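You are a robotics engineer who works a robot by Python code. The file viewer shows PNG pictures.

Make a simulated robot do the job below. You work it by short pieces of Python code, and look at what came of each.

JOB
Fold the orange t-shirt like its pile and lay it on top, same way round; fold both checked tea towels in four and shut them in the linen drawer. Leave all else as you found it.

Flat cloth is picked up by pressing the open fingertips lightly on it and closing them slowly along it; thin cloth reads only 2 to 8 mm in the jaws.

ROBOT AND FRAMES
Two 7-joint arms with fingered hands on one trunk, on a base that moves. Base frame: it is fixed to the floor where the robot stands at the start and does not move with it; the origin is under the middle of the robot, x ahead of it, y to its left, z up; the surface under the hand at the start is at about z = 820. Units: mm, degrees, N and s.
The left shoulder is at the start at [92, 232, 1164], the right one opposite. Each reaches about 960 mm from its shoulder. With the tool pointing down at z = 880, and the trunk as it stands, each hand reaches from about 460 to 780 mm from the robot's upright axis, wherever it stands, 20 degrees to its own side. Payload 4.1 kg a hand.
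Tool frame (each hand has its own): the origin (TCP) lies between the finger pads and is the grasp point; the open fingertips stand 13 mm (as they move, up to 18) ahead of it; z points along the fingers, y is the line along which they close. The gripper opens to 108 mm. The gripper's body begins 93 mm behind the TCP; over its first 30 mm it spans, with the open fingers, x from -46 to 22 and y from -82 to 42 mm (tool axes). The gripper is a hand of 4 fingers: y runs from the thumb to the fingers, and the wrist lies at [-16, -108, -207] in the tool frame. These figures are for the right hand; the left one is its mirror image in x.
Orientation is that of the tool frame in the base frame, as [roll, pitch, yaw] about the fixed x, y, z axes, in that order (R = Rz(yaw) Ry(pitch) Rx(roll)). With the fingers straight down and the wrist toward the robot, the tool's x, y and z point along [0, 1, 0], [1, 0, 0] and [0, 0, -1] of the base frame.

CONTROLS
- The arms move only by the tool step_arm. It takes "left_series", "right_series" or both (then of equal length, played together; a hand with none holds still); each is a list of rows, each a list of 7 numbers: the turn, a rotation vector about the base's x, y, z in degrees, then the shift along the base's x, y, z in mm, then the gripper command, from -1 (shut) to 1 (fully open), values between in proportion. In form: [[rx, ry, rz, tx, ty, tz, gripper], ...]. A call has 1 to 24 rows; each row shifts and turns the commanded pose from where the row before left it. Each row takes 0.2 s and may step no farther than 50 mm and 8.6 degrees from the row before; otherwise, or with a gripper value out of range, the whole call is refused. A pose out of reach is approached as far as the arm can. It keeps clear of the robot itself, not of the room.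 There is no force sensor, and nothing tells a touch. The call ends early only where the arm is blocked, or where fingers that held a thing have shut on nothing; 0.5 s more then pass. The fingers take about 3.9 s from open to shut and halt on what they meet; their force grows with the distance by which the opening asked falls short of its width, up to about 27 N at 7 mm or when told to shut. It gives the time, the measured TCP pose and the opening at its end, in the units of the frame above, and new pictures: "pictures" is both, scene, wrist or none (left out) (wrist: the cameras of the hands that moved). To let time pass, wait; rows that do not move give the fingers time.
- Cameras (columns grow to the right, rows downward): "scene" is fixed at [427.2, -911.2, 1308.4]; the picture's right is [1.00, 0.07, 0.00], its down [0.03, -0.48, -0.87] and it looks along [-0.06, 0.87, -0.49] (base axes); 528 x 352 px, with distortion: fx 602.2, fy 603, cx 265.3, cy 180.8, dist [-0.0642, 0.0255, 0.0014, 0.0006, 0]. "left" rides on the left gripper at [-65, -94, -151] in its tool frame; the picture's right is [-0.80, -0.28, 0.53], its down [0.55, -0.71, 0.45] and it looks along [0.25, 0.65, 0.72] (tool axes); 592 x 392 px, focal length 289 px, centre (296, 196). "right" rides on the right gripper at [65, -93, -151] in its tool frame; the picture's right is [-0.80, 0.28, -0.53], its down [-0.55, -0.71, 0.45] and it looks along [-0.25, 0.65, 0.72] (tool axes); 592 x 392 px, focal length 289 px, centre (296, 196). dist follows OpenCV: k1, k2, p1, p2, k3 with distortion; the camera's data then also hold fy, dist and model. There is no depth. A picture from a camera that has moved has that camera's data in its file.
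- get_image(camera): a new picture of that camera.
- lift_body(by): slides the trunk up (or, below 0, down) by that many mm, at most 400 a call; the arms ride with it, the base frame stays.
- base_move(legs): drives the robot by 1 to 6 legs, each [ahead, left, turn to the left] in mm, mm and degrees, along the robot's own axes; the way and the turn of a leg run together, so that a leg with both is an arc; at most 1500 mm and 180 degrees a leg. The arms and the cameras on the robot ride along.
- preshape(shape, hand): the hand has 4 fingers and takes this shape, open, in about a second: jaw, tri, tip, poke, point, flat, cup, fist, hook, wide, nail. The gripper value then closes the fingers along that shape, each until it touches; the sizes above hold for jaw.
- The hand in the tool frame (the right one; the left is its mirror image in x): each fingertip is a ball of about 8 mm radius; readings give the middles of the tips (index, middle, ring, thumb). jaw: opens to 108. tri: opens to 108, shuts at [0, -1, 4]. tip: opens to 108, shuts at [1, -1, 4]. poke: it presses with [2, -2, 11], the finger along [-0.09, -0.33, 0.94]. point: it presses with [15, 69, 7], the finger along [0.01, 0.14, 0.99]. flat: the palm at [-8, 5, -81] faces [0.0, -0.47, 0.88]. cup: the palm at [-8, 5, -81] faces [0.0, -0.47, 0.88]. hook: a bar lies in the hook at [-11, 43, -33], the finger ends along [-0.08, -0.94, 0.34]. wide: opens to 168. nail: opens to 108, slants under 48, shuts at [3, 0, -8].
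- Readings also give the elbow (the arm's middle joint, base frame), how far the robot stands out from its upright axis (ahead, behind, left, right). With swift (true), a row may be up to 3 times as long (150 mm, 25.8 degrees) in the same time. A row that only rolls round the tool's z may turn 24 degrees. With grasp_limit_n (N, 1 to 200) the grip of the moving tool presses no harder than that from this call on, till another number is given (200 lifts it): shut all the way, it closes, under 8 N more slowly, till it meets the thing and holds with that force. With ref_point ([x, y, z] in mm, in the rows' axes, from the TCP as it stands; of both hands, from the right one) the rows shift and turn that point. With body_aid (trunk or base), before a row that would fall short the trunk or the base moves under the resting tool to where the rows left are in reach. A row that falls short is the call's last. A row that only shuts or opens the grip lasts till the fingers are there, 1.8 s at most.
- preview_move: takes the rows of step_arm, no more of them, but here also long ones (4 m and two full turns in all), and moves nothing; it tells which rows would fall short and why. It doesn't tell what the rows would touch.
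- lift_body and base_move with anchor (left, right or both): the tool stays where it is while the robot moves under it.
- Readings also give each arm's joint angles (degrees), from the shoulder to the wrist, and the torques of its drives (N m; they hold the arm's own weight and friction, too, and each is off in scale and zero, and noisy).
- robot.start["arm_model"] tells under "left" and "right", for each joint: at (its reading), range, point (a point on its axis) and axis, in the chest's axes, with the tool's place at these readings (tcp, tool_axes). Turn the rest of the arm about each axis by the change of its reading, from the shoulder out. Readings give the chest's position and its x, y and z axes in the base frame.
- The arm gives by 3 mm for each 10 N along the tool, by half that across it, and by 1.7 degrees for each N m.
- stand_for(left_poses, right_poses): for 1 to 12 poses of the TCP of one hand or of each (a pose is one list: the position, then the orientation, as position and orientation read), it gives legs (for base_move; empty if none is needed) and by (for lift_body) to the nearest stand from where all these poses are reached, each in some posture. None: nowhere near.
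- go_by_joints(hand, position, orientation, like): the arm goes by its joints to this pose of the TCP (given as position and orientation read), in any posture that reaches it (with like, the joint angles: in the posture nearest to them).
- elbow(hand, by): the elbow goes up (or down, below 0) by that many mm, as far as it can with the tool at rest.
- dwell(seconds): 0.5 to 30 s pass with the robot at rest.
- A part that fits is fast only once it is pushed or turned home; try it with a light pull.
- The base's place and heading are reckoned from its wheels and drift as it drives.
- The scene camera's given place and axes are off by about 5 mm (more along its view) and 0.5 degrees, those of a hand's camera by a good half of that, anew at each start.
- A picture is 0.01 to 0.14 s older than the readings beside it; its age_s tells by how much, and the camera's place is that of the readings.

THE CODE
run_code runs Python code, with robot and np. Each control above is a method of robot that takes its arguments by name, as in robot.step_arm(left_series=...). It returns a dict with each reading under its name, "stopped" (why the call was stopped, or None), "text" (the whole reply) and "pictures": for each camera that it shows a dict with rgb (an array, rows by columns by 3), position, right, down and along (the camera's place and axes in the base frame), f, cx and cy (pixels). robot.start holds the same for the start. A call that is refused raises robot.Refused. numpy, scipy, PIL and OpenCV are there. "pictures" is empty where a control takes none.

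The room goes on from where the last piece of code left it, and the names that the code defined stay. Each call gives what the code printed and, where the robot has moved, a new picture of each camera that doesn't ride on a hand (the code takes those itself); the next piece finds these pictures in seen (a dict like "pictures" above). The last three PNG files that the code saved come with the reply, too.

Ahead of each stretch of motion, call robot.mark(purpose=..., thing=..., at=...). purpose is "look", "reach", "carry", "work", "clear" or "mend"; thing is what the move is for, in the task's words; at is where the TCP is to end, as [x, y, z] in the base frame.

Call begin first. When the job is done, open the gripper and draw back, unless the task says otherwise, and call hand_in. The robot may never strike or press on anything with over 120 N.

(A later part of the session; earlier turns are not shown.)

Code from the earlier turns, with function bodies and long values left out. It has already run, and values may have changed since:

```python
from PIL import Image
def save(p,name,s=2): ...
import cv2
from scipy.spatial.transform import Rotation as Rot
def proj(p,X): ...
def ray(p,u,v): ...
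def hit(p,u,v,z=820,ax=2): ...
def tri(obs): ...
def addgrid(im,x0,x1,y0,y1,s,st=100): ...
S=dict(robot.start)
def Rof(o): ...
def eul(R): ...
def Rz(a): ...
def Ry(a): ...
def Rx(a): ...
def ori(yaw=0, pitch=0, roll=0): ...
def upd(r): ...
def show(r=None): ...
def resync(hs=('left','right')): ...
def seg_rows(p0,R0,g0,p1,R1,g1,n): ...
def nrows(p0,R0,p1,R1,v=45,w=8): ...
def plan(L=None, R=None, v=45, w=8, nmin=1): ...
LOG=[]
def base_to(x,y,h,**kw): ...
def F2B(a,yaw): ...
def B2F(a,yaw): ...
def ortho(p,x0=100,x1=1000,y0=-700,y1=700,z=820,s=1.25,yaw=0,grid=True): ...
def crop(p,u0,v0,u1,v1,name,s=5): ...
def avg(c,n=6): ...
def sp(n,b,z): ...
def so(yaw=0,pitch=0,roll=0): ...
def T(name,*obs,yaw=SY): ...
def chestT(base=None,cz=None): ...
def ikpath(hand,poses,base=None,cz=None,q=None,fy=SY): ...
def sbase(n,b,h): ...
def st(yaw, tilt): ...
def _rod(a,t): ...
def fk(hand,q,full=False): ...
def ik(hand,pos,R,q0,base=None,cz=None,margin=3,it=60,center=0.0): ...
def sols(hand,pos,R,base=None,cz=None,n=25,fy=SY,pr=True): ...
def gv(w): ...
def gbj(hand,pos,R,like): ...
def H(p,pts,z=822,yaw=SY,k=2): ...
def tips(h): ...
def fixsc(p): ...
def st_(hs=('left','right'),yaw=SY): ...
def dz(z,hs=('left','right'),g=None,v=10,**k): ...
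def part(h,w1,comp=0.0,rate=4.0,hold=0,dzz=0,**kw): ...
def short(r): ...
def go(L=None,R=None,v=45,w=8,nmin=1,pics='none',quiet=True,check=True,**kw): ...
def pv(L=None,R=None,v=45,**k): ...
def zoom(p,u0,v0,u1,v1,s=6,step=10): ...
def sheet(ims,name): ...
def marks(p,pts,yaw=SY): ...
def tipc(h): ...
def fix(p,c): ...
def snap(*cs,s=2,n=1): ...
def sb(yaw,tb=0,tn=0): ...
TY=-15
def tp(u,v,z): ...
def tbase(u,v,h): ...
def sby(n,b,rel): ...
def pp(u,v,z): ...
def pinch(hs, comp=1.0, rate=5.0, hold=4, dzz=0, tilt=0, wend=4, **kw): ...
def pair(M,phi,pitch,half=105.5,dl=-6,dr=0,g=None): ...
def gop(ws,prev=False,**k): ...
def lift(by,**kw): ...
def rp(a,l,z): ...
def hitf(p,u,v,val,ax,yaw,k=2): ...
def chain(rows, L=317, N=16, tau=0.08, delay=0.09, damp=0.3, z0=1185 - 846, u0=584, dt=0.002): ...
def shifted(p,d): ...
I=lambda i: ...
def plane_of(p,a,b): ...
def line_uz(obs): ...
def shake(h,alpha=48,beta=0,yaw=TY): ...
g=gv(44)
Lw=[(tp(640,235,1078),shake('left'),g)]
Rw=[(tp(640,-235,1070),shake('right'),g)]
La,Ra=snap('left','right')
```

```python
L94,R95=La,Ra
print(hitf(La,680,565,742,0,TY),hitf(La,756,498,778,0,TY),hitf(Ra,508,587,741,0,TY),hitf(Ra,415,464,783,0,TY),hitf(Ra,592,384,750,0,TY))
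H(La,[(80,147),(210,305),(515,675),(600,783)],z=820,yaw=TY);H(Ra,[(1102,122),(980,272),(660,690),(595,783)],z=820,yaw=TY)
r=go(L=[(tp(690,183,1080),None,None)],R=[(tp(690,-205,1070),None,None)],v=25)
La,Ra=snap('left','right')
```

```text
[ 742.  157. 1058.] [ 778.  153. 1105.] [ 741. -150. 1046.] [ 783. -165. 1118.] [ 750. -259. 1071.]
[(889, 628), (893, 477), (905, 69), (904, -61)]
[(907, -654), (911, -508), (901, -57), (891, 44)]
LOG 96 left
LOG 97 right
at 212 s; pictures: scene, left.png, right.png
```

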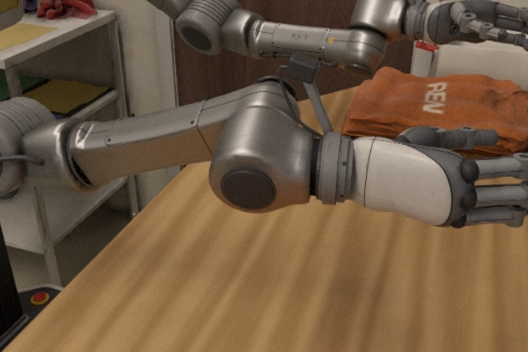

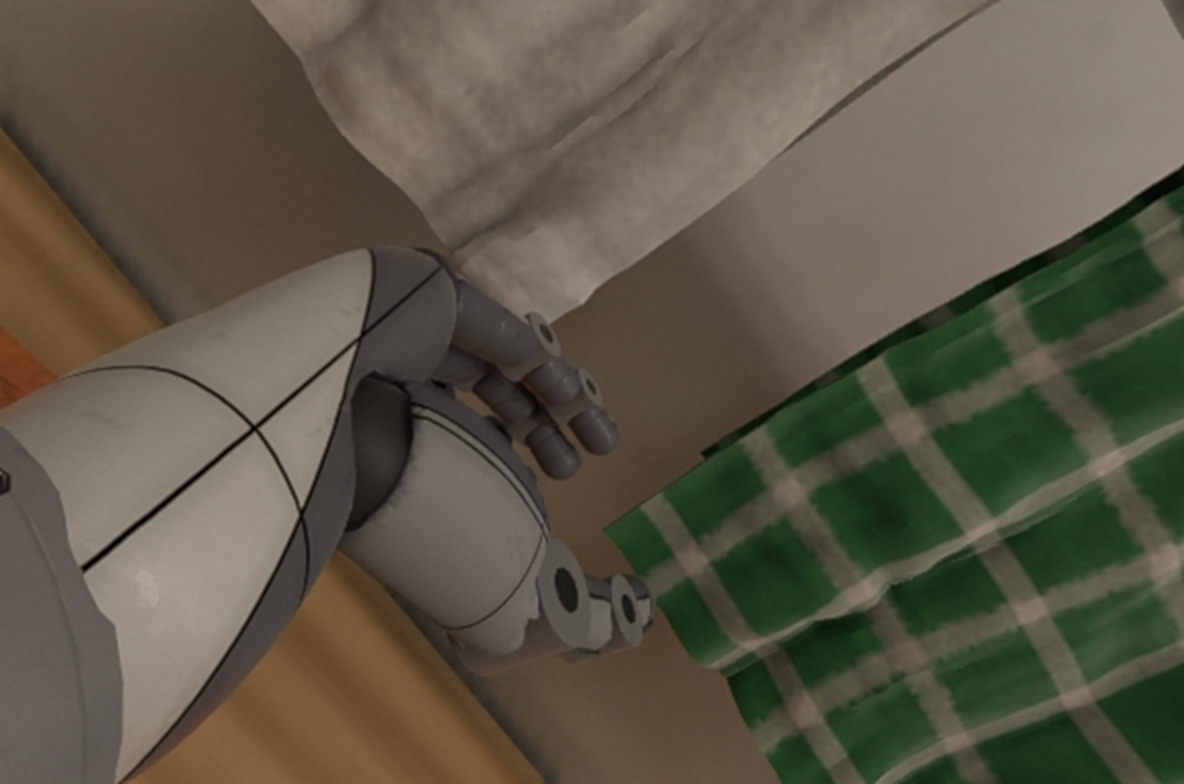

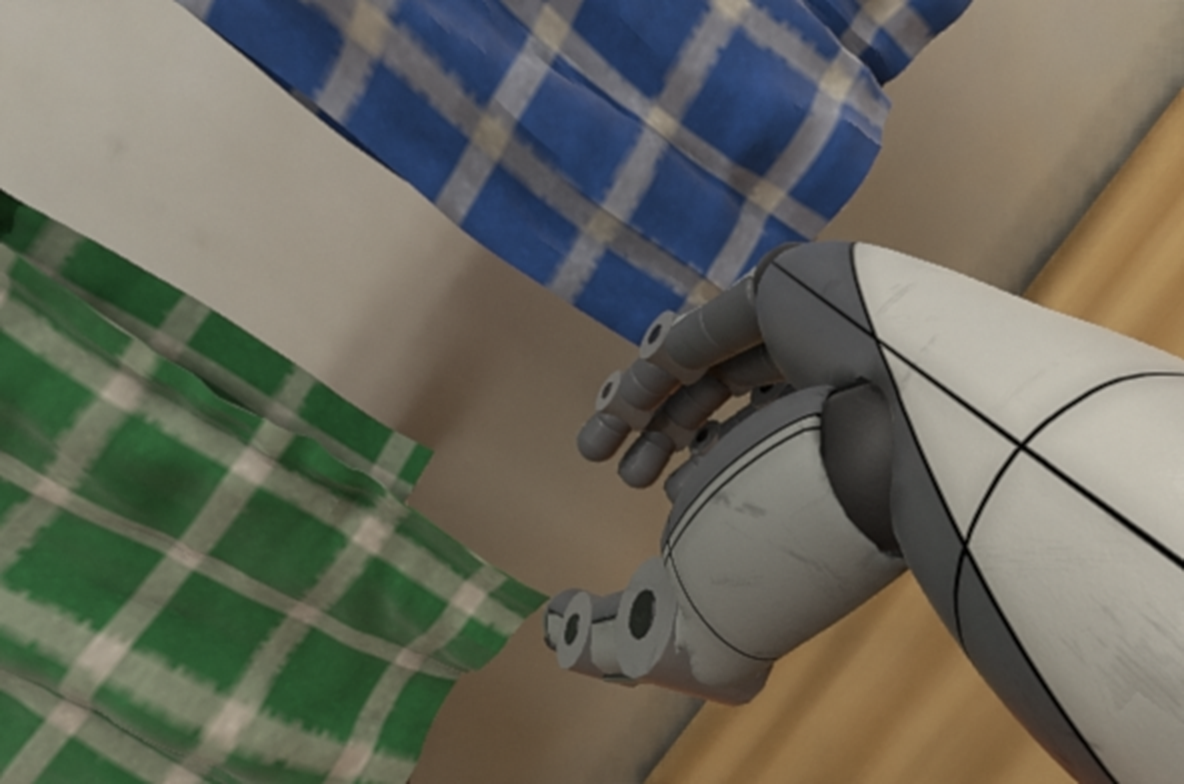

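```python
T('L corner',(L94,680,565,2),(La,604,529,2),yaw=TY)
T('L cross',(L94,752,587,2),(La,694,560,2),yaw=TY)
T('L edge up',(L94,724,537,2),(La,655,498,2),yaw=TY)
T('L bottom wave',(L94,760,676,2),(La,700,664,2),yaw=TY)
T('L back',(L94,756,498,2),(La,702,453,2),yaw=TY)
T('R corner',(R95,508,587,2),(Ra,550,598,2),yaw=TY)
T('R cross',(R95,441,590,2),(Ra,467,600,2),yaw=TY)
T('R edge up',(R95,462,562,2),(Ra,493,568,2),yaw=TY)
T('R bottom wave',(R95,450,648,2),(Ra,478,670,2),yaw=TY)
T('R back',(R95,415,464,2),(Ra,432,451,2),yaw=TY)
```

```text
L corner [ 753.2  -36.2 1059.8] frame [ 736.9  160.  1059.8] [array([ 0.1, -0.2]), array([-0.1,  0.3])]
L cross [ 757.   -75.4 1079.4] frame [ 750.7  123.1 1079.4] [array([-0.1,  0.3]), array([ 0.2, -0.4])]
L edge up [ 755.9  -37.6 1085.1] frame [ 739.9  159.3 1085.1] [array([-0.3,  0.6]), array([ 0.4, -0.7])]
L bottom wave [ 724.6  -94.8 1062.9] frame [ 724.5   96.  1062.9] [array([-0. , -0.3]), array([-0. ,  0.4])]
L back [ 787.5  -51.4 1105.5] frame [ 774.   154.2 1105.5] [array([-0.1,  0.1]), array([ 0.1, -0.1])]
R corner [ 661.9 -339.7 1051.2] frame [ 727.2 -156.8 1051.2] [array([ 0. , -0.1]), array([-0.1,  0.1])]
R cross [ 685.5 -317.9 1073.3] frame [ 744.4 -129.7 1073.3] [array([ 0.1, -0.3]), array([-0.2,  0.4])]
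R edge up [ 672.6 -337.1 1074.7] frame [ 736.9 -151.5 1074.7] [array([-0. ,  0.1]), array([-0. , -0.1])]
R bottom wave [ 686.8 -294.8 1052.5] frame [ 739.7 -107.  1052.5] [array([ 0.2, -0.3]), array([-0.3,  0.4])]
R back [ 732.2 -359.8 1116.6] frame [ 800.4 -158.  1116.6] [array([-0., -0.]), array([-0.,  0.])]
at 212 s; pictures: none, as the robot has not moved
```

```python
r=go(L=[(tp(720,166,1078),None,None),(tp(747,137,1078),None,None)],R=[(tp(715,-165,1071),None,None),(tp(744,-128,1071),None,None)],v=20)
r=go(L=[(None,None,-1)],R=[(None,None,-1)],nmin=2,grasp_limit_n=12); st_(yaw=TY); print(S['left_fingertips'],S['right_fingertips'])
a,b=snap('left','right'); sheet([zoom(a,230,170,420,350,3),zoom(b,190,170,380,350,3)],'a.png')
```

```text
NOTE left off by [ 4.7 -1.6 -1.4]
NOTE right off by [ 4.6 -2.8 -2.3]
NOTE left off by [ 5.  -1.2 -1.7]
NOTE right off by [ 4.7 -2.7 -2.2]
left t 217.5 pos [ 752.1  137.1 1076.3] cmd z 1078.0 w 0.0 tipz [1079.  1058.5 1040.9 1068.8] tq [31.75, 8.84, 0.89, 8.22, -0.64, 1.02, -0.18]
right t 217.5 pos [ 749.2 -129.4 1068.8] cmd z 1071.0 w 0.0 tipz [1071.6 1051.4 1033.7 1061.4] tq [39.86, 6.27, -0.67, 9.07, -1.09, 0.72, 0.11]
[[-10.7, 2.2, 3.6], [9.8, 2.2, 5.2], [27.4, -0.5, 0.3], [-0.5, -9.5, 3.9]] [[10.8, 2.2, 3.3], [-9.4, 1.9, 3.4], [-27.1, -0.1, 0.9], [0.6, -8.4, 3.8]]
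LOG 98 left
LOG 99 right
at 218 s; pictures: scene, left.png, right.png, a.png
```

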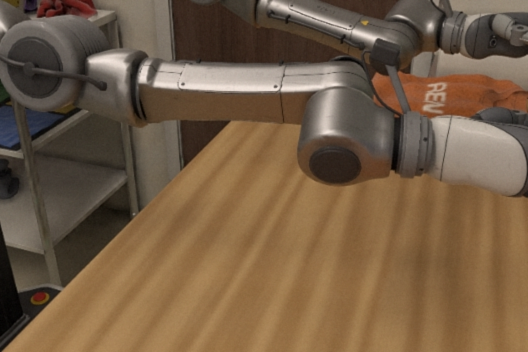

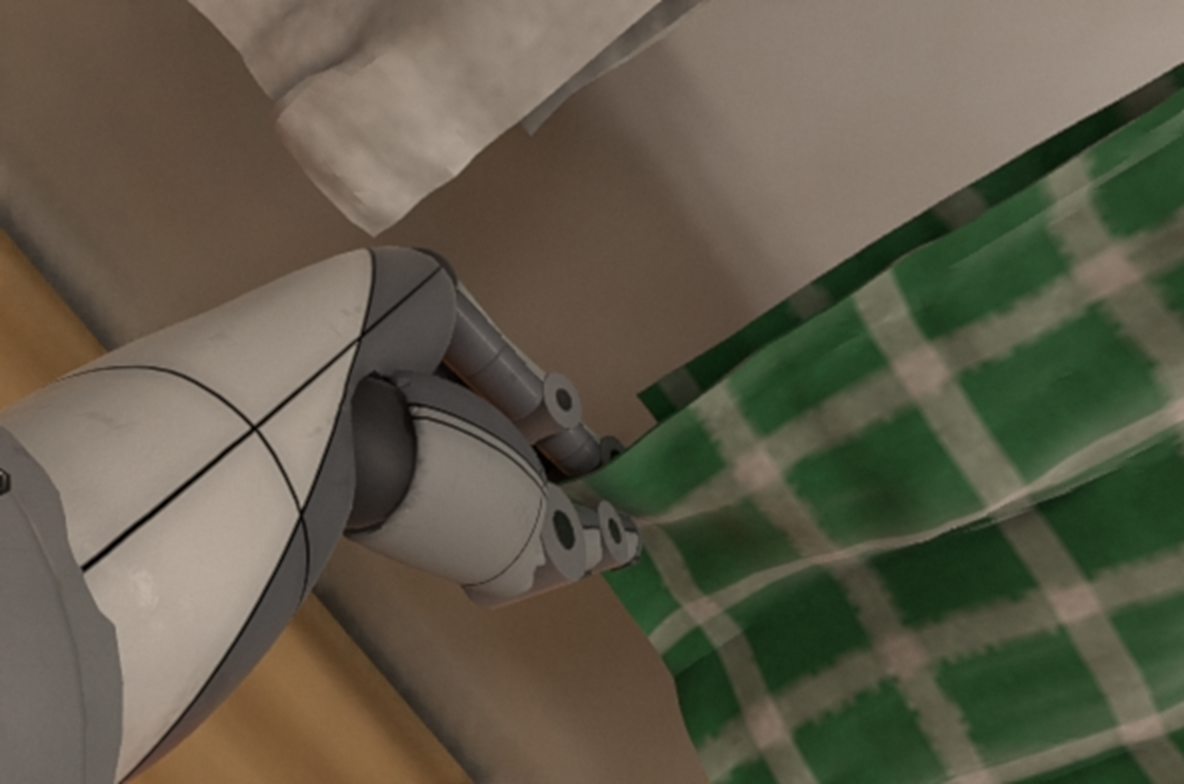

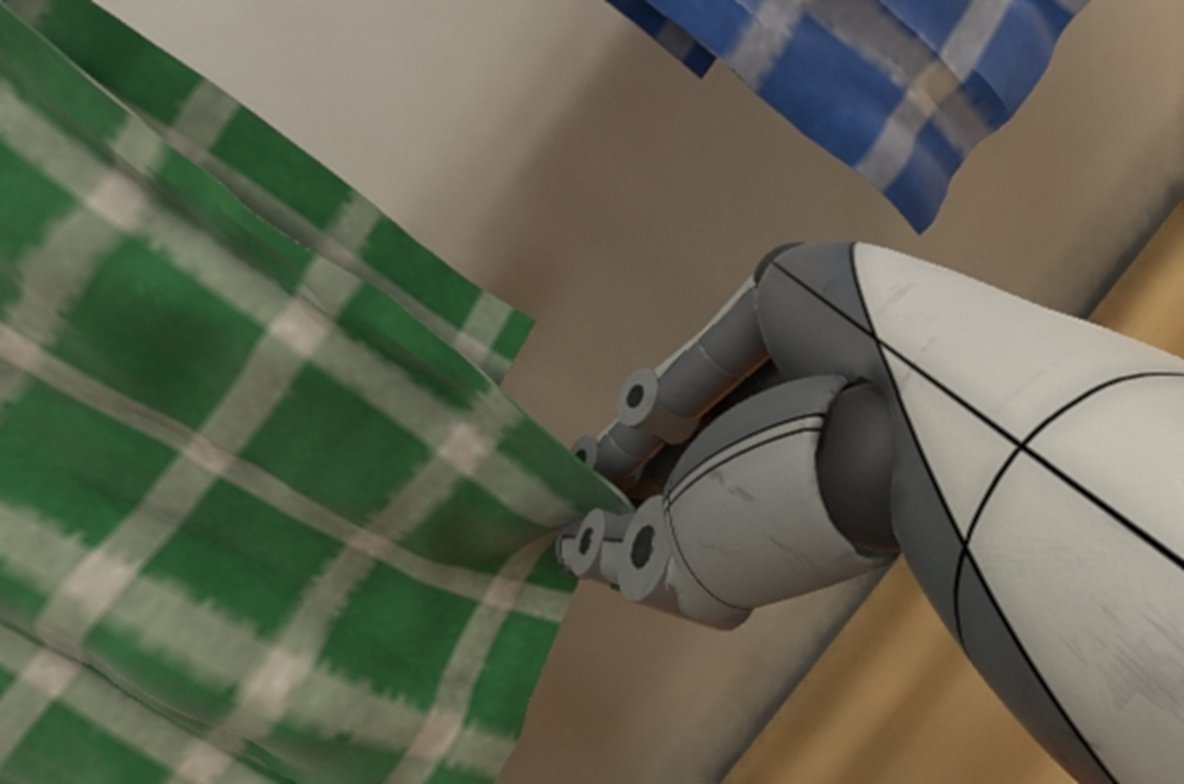

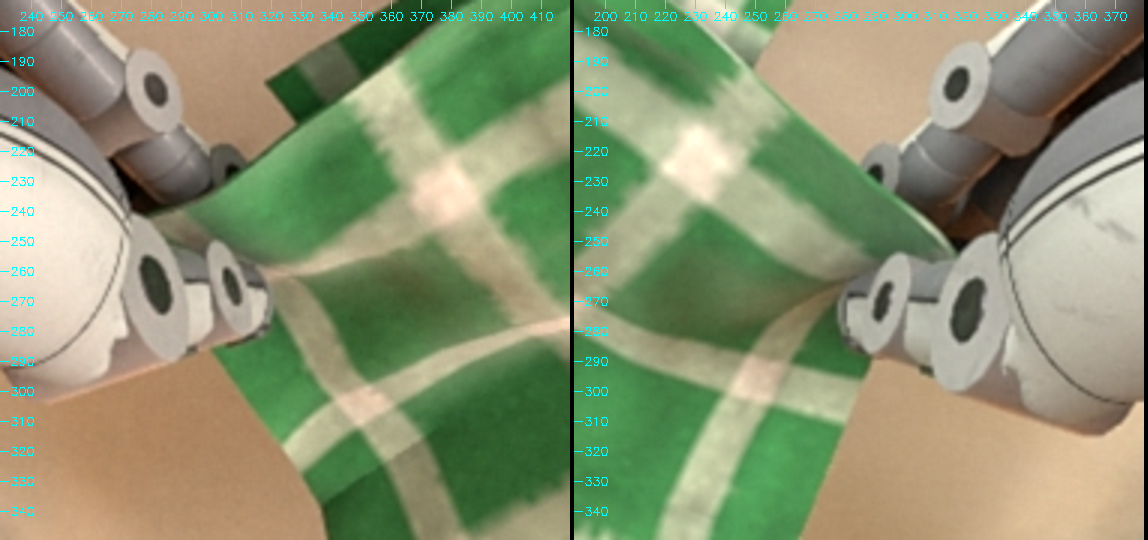

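```python
show()
P=snap('left','right','scene')
```

```text
t 217.5 stopped: None base [-252.0, 66.9, -15.0] chest z 1221.0
  left [762.0, -62.2, 1076.3] [-108.3, 89.7, -171.4] w 0.0 q [72.7, 6.6, 2.1, 8.9, -7.0, 11.4, 108.8] elb [241.0, 135.0, 1137.0]
  right [690.2, -318.9, 1068.8] [116.9, -89.8, 96.0] w 0.0 q [66.1, 5.9, 2.5, 29.4, 29.9, -2.7, 70.0] elb [126.0, -243.0, 1094.0]
LOG 100 left
LOG 101 right
LOG 102 scene
at 218 s; pictures: left.png, right.png, scene.png
```

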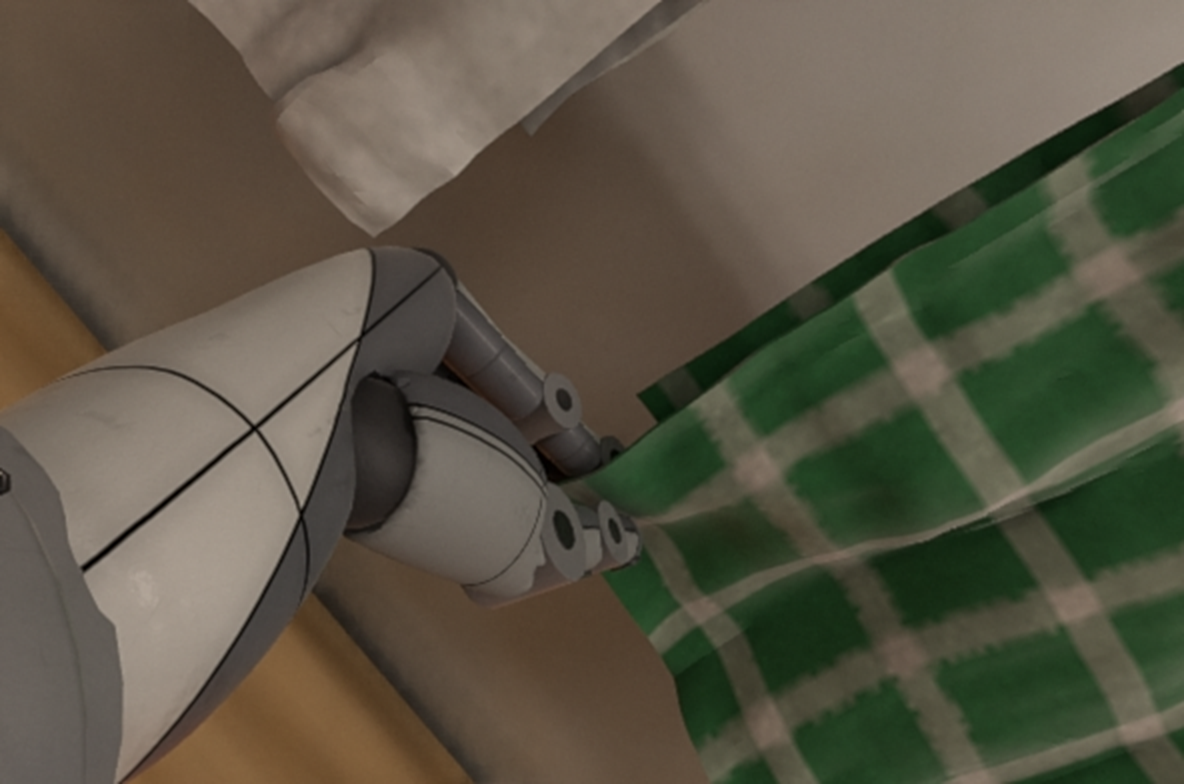

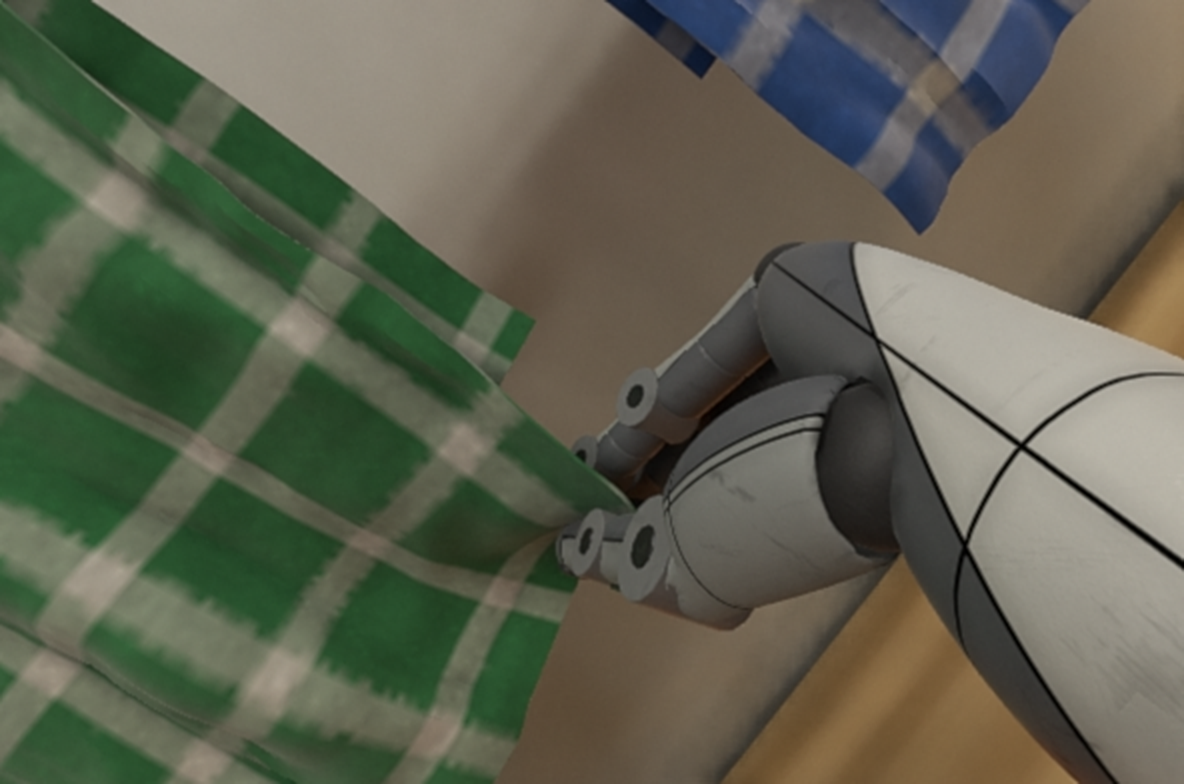

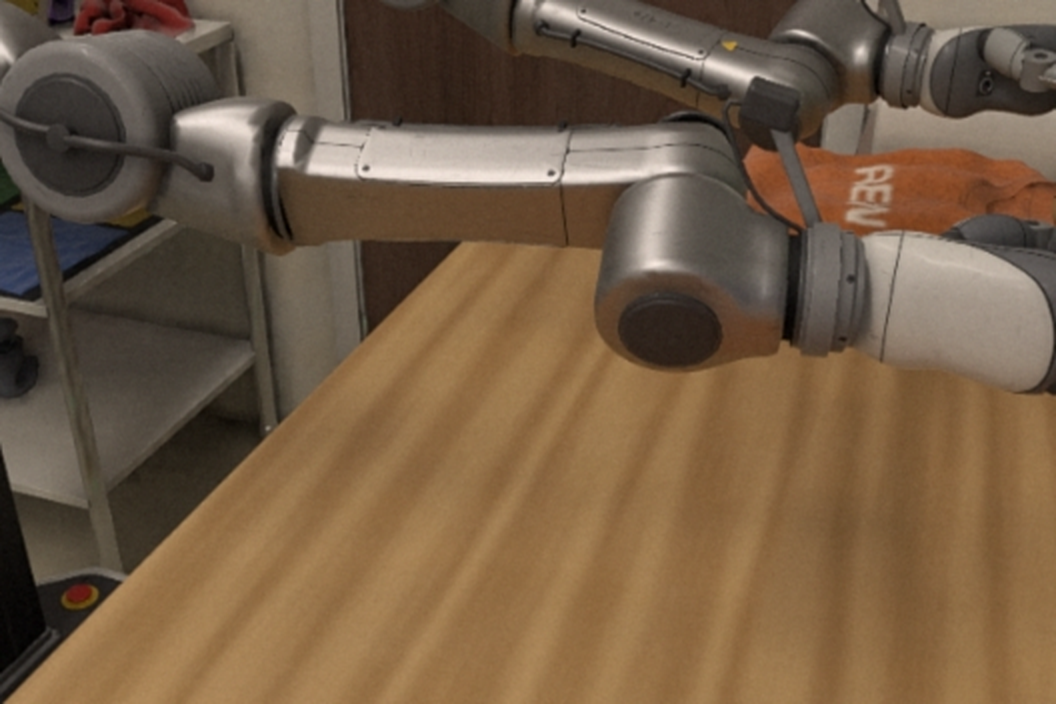

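```python
def tw(u,z,beta,half=140,vc=4,alpha=48,g=None):
    return (tp(u,vc+half,z),shake('left',alpha,beta),g),(tp(u,vc-half,z),shake('right',alpha,beta),g)
print(B2F(S['left_position'],TY),B2F(S['right_position'],TY))
ws=[tw(640,1200,0,136),tw(520,1290,5,138),tw(330,1270,15,140),tw(360,1385,15,140),tw(420,1345,20,140),tw(560,1190,35),tw(622,1085,45),tw(520,930,55),tw(378,850,65)]
gop(ws,prev=True)
for h,i in (('left',0),('right',1)):
    ikpath(h,[(w[i][0],w[i][1]) for w in ws],fy=TY)
```

```text
[ 752.13402424  137.13952597 1076.3       ] [ 749.21939879 -129.39684107 1068.8       ]
every row is in reach
left [ 640.  140. 1200.] q [ 58.  39. -49.  77. -13. -31. 168.] err 0.0 0.0 elb [ 152.  404. 1098.]
left [ 520.  142. 1290.] q [ 63.  57. -53. 110.   8. -54. 165.] err 0.2 0.0 elb [ 119.  485. 1178.]
left [ 330.  144. 1270.] q [ 58.  68. -47. 141.  21. -73. 169.] err 32.9 2.1 elb [  63.  540. 1196.]
left [ 360.  144. 1385.] q [ 75.  70. -42. 137.  41. -80. 166.] err 0.0 0.0 elb [  79.  526. 1277.]
left [ 420.  144. 1345.] q [ 73.  66. -46. 128.  40. -75. 162.] err 0.1 0.0 elb [  97.  512. 1256.]
left [ 560.  144. 1190.] q [ 70.  53. -55. 101.  44. -63. 151.] err 0.0 0.0 elb [ 143.  459. 1201.]
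left [ 622.  144. 1085.] q [ 70.  44. -60.  81.  53. -57. 141.] err 0.0 0.0 elb [ 171.  409. 1177.]
left [520. 144. 930.] q [ 56.  48. -63.  96.  46. -58. 151.] err 0.0 0.0 elb [ 125.  452. 1105.]
left [378. 144. 850.] q [ 45.  54. -65. 115.  42. -65. 161.] err 0.0 0.0 elb [  66.  498. 1070.]
right [ 640. -132. 1200.] q [ 54.  -6.  16.  81.   4. -41.  77.] err 0.3 0.0 elb [ 137. -158. 1009.]
right [ 520. -134. 1290.] q [ 55.  -9.  14. 108.  -2. -73.  82.] err 0.1 0.0 elb [ 132. -136. 1011.]
right [ 330. -136. 1270.] q [  51.  -14.    7.  141.  -11. -112.   83.] err 0.2 0.0 elb [ 106. -102.  995.]
right [ 360. -136. 1385.] q [  78.  -20.   27.  126.  -22. -112.   69.] err 5.5 1.6 elb [ 147.  -35. 1135.]
right [ 420. -136. 1345.] q [  76.  -19.   30.  117.  -19. -108.   70.] err 0.1 0.0 elb [ 149.  -46. 1122.]
right [ 560. -136. 1190.] q [ 69. -15.  35.  89. -15. -91.  75.] err 0.0 0.0 elb [ 153.  -83. 1084.]
right [ 622. -136. 1085.] q [ 69. -10.  37.  67. -13. -81.  79.] err 0.0 0.0 elb [ 168. -115. 1087.]
right [ 520. -136.  930.] q [ 51. -20.  35.  83. -16. -87.  74.] err 0.0 0.0 elb [ 93. -84. 991.]
right [ 378. -136.  850.] q [  26.  -20.   14.  104.  -10. -101.   81.] err 0.0 0.0 elb [ -13. -103.  900.]
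at 218 s; pictures: scene
```

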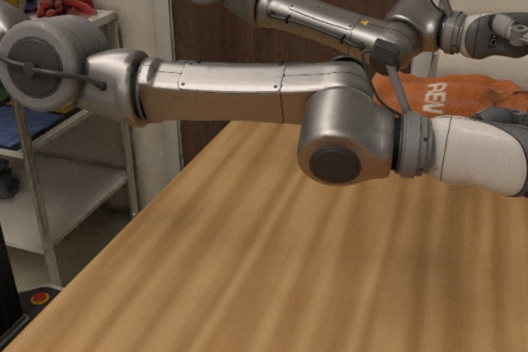

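```python
robot.mark(purpose='carry',thing='green checked tea towel',at=[float(x) for x in tp(350,4,1330)])
ws=[tw(720,1120,0,133),tw(640,1200,0,135),tw(520,1285,5,137),tw(400,1315,12,138),tw(350,1330,15,138)]
gop(ws,v=30)
show()
snap('left','right','scene')
```

```text
t 222.4 stopped: None base [-252.1, 66.9, -15.0] chest z 1221.2
  left [374.5, 46.8, 1330.0] [-131.3, 74.7, 165.8] w 0.0 q [56.2, 47.5, -23.7, 141.5, 27.9, -96.9, 149.3] elb [237.0, 412.0, 1128.0]
  right [304.1, -220.1, 1329.8] [-132.1, -75.0, -15.3] w 0.0 q [55.1, 15.6, -7.6, 138.2, 10.8, -112.7, 117.8] elb [80.0, -311.0, 1041.0]
Traceback (most recent call last):
  File "code93", line 5, in <module>
    snap('left','right','scene')
    ~~~~^^^^^^^^^^^^^^^^^^^^^^^^
  File "code48", line 13, in snap
    p=fix(avg(c,n),c); P[c]=p; LOG.append((c,p)); save(p,c+'.png',s); print('LOG',len(LOG)-1,c); out.append(p)
                       ~^^^
TypeError: list indices must be integers or slices, not str
at 223 s; pictures: scene
```

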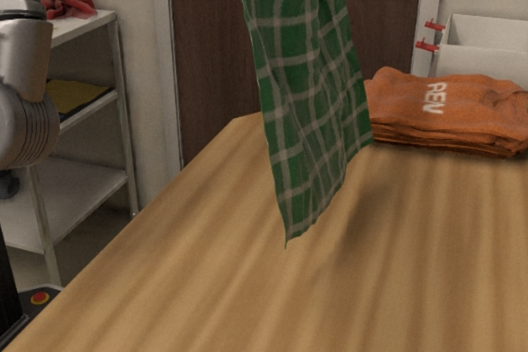

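```python
P={}
snap('left','right','scene');
```

```text
LOG 103 left
LOG 104 right
LOG 105 scene
at 226 s; pictures: left.png, right.png, scene.png
```

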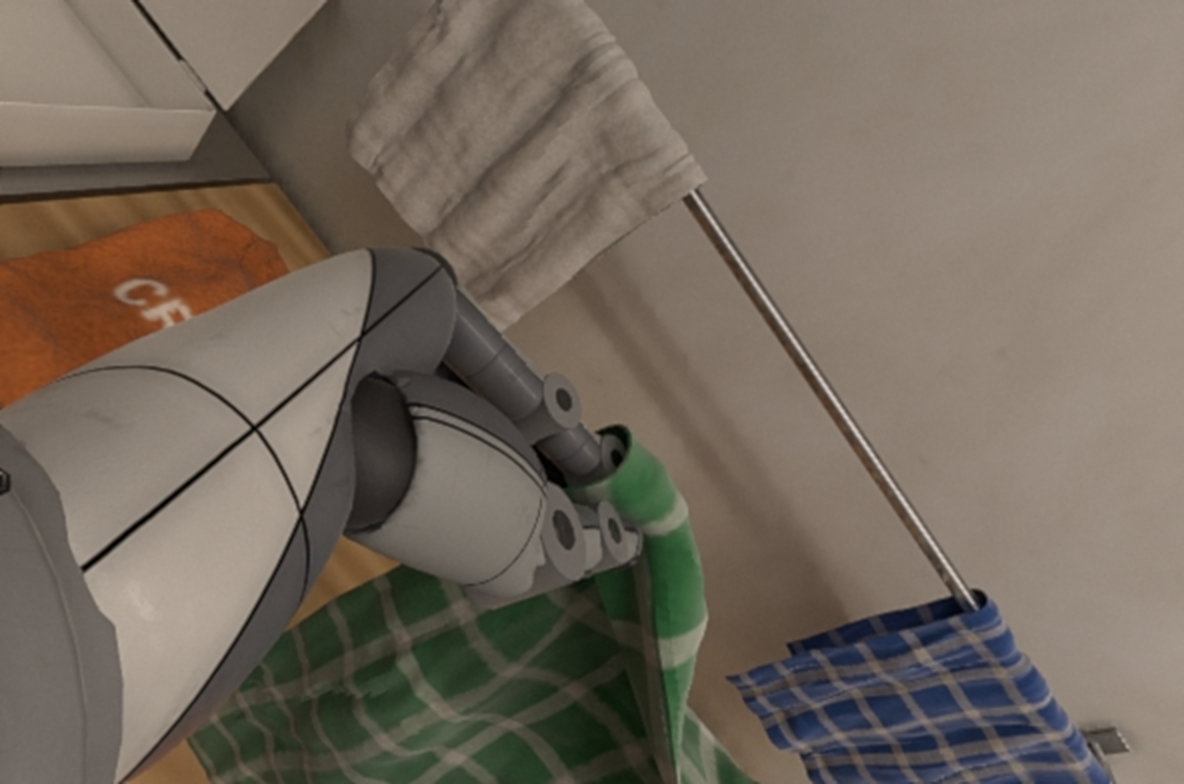

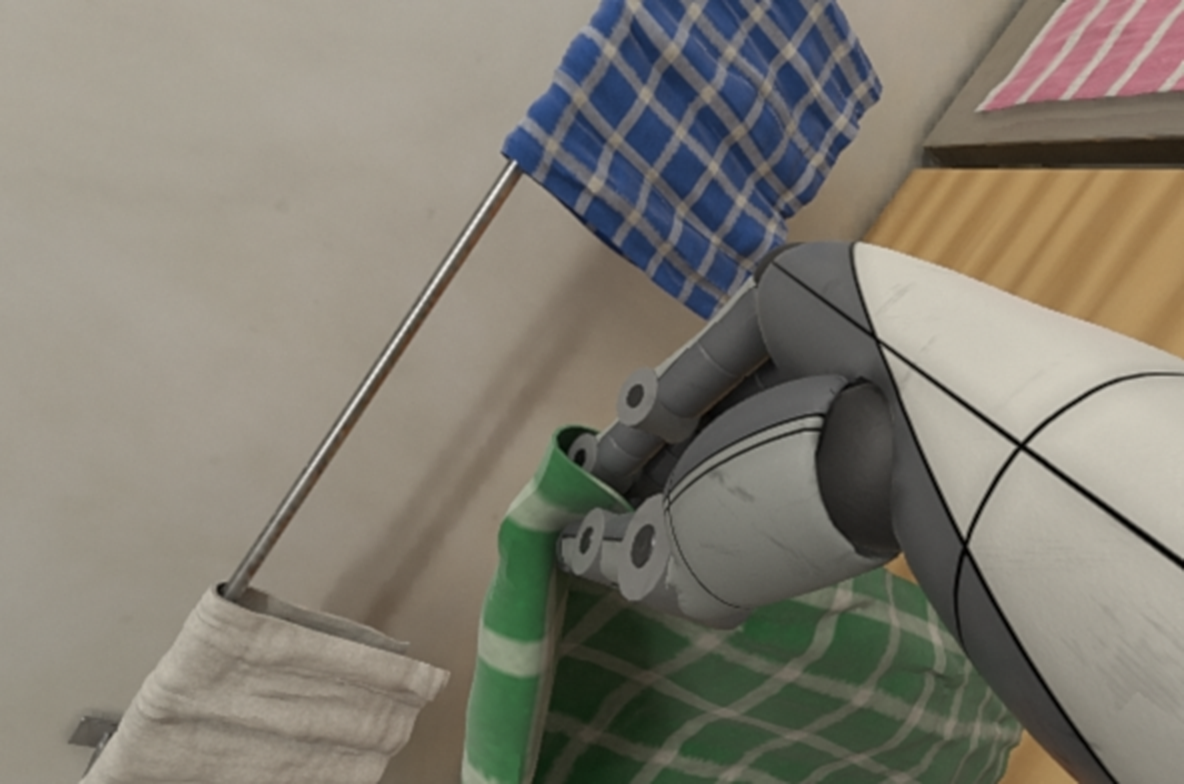

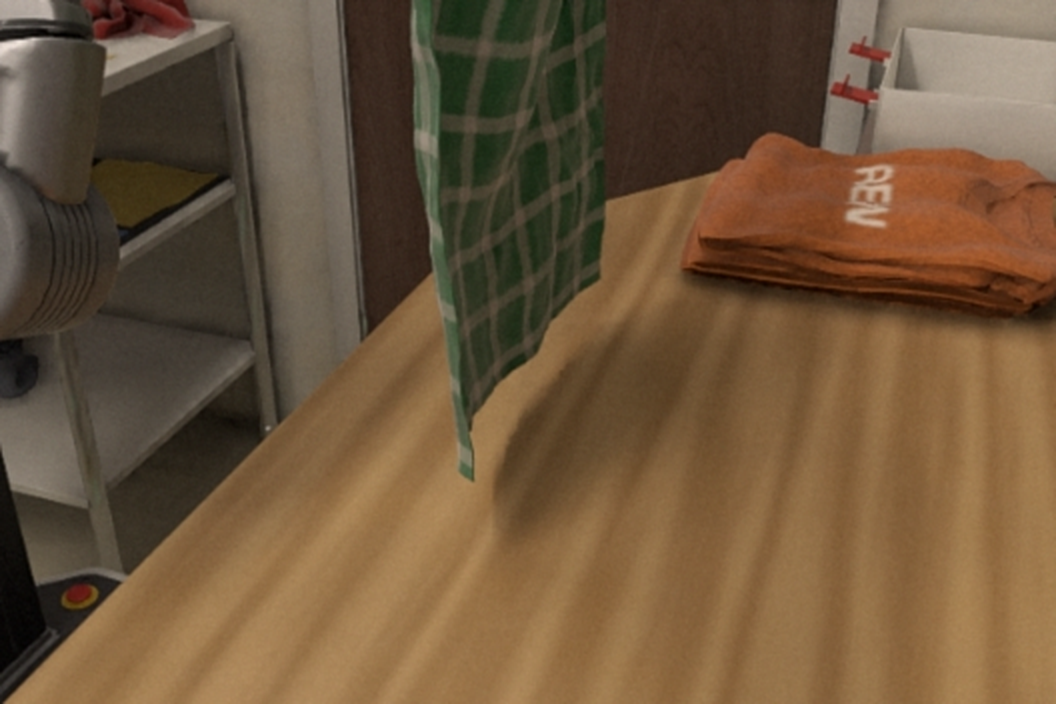

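```python
snap('left','right','scene');
```

```text
LOG 106 left
LOG 107 right
LOG 108 scene
at 227 s; pictures: left.png, right.png, scene.png
```

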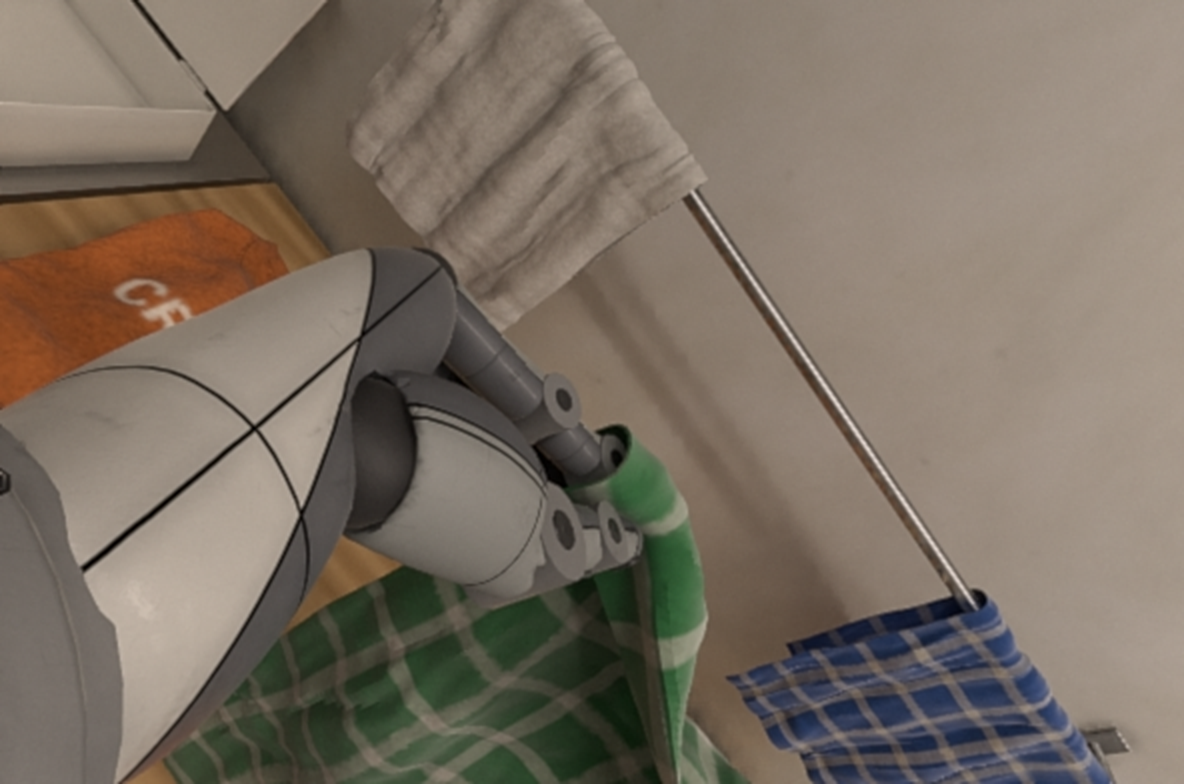

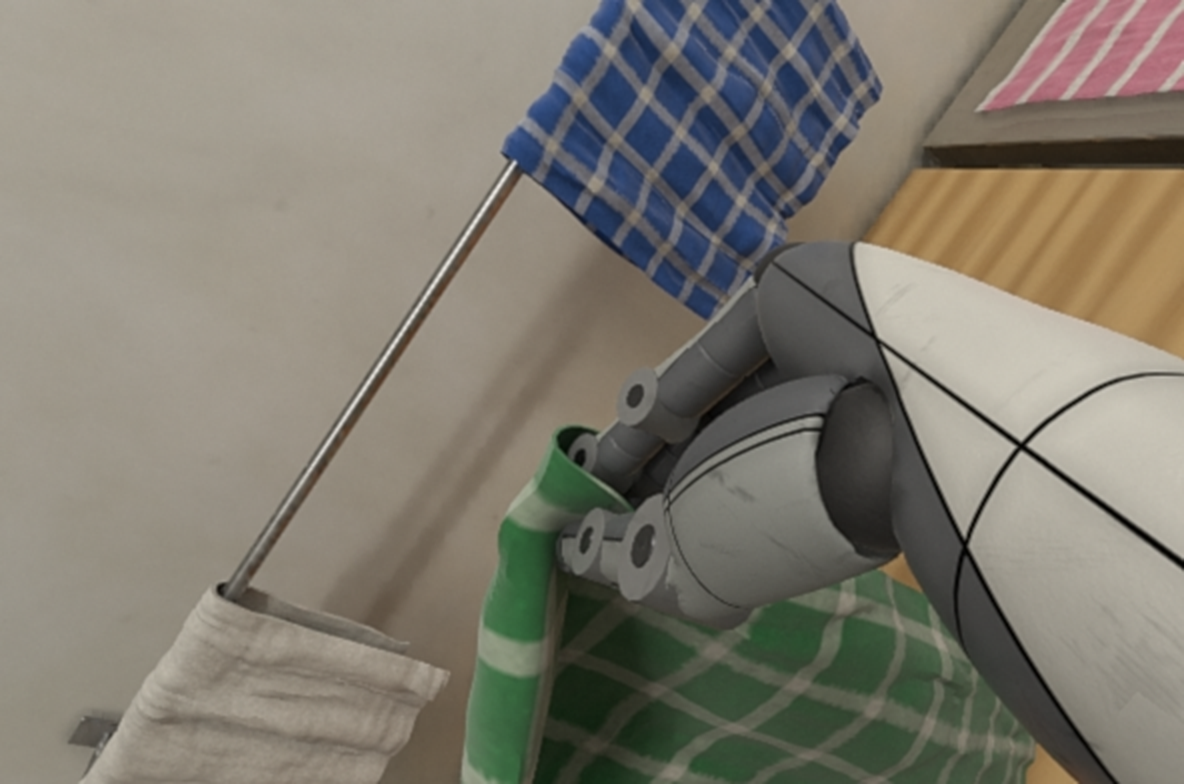

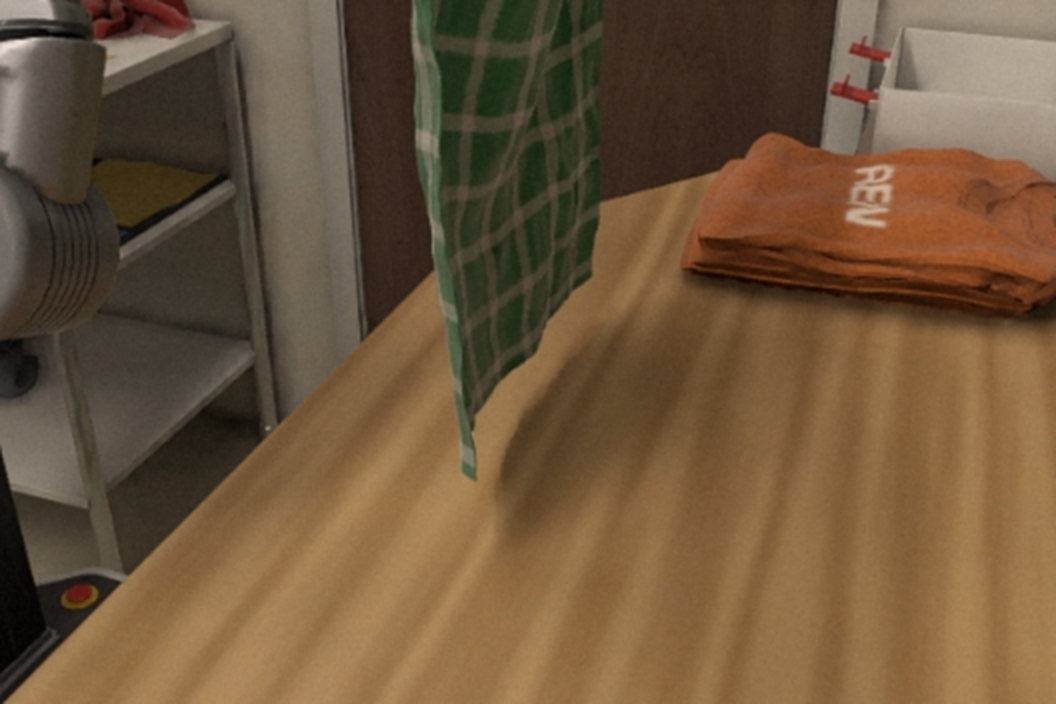

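```python
sc=I(108); D=tp(0,22,0); scs=shifted(sc,D)
for v in (-140,-160,-180): print('R',hitf(scs,474,480,v,1,TY))
for v in (150,170,190): print('L',hitf(scs,592,276,v,1,TY))
for z in (850,870,890):
    print(z,H(I(106),[(165,765)],z=z,yaw=TY)[0].round(), H(I(107),[(1034,745),(1036,765)],z=z,yaw=TY)[0].round())
T('Lc',(scs,592,276,2),(I(106),165,765,2),yaw=TY)
T('Rc',(scs,474,480,2),(I(107),1034,745,2),yaw=TY)
sheet([zoom(I(106),50,290,200,392,5),zoom(I(107),430,280,560,392,5)],'z.png')
```

```text
R [ 388. -140.  849.]
R [ 397. -160.  864.]
R [ 405. -180.  879.]
L [380. 150. 867.]
L [374. 170. 858.]
L [368. 190. 848.]
[(367, 108)]
[(375, -120), (367, -110)]
850 [367. 108. 850.] [ 375. -120.  850.]
[(362, 111)]
[(370, -122), (362, -112)]
870 [362. 111. 870.] [ 370. -122.  870.]
[(356, 114)]
[(364, -125), (356, -115)]
890 [356. 114. 890.] [ 364. -125.  890.]
Lc [391.8  16.6 877.6] frame [374.2 117.4 877.6] [array([-9. ,  1.9]), array([  7.5, -11.7])]
Rc [ 335.9 -213.1  833.1] frame [ 379.7 -118.9  833.1] [array([ 0.5, -0.2]), array([0.5, 0.1])]
at 227 s; pictures: z.png
```

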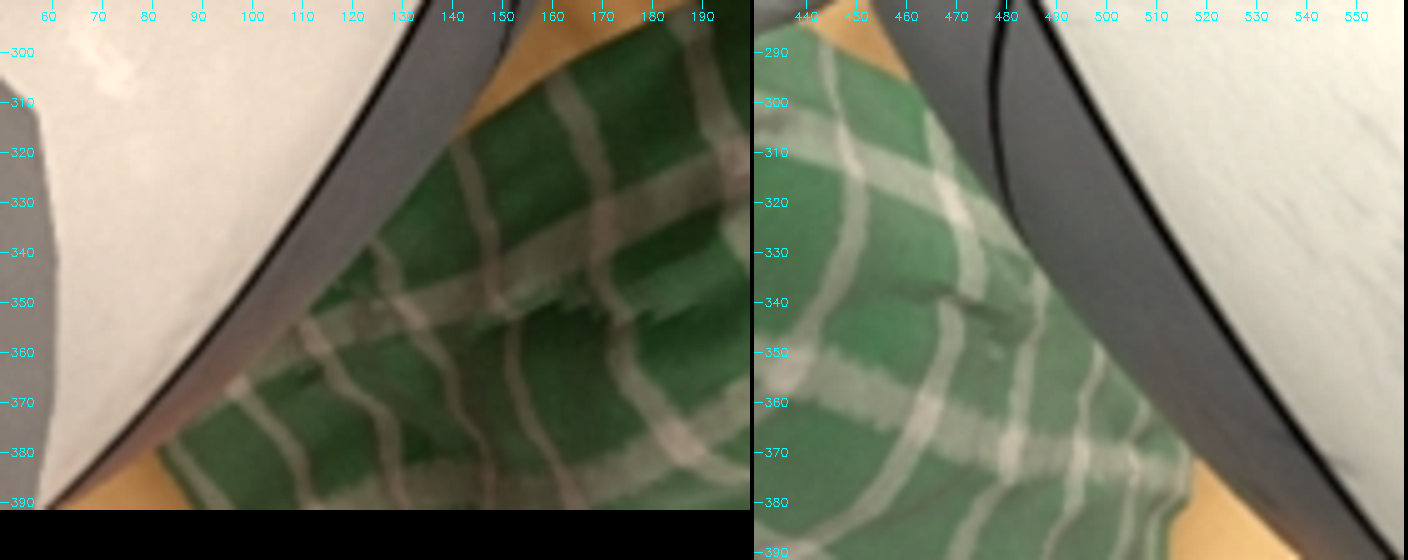

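```python
print([(i,LOG[i][0]) for i in range(86,len(LOG))])
sheet([zoom(I(108),190,0,320,250,4)],'z.png')
ims=[]
for i in range(88,100):
    c,p=LOG[i]
    if c!='scene': ims.append(cv2.putText(p['rgb'].copy(),str(i),(5,20),0,0.7,(0,255,255),2))
while len(ims)%3: ims.append(np.zeros_like(ims[0]))
Image.fromarray(np.vstack([np.hstack(ims[i:i+3]) for i in range(0,len(ims),3)])).save('all.png')
```

```text
[(86, 'scene'), (87, 'left'), (88, 'right'), (89, 'scene'), (90, 'left'), (91, 'right'), (92, 'left'), (93, 'right'), (94, 'left'), (95, 'right'), (96, 'left'), (97, 'right'), (98, 'left'), (99, 'right'), (100, 'left'), (101, 'right'), (102, 'scene'), (103, 'left'), (104, 'right'), (105, 'scene'), (106, 'left'), (107, 'right'), (108, 'scene')]
at 227 s; pictures: z.png, all.png
```

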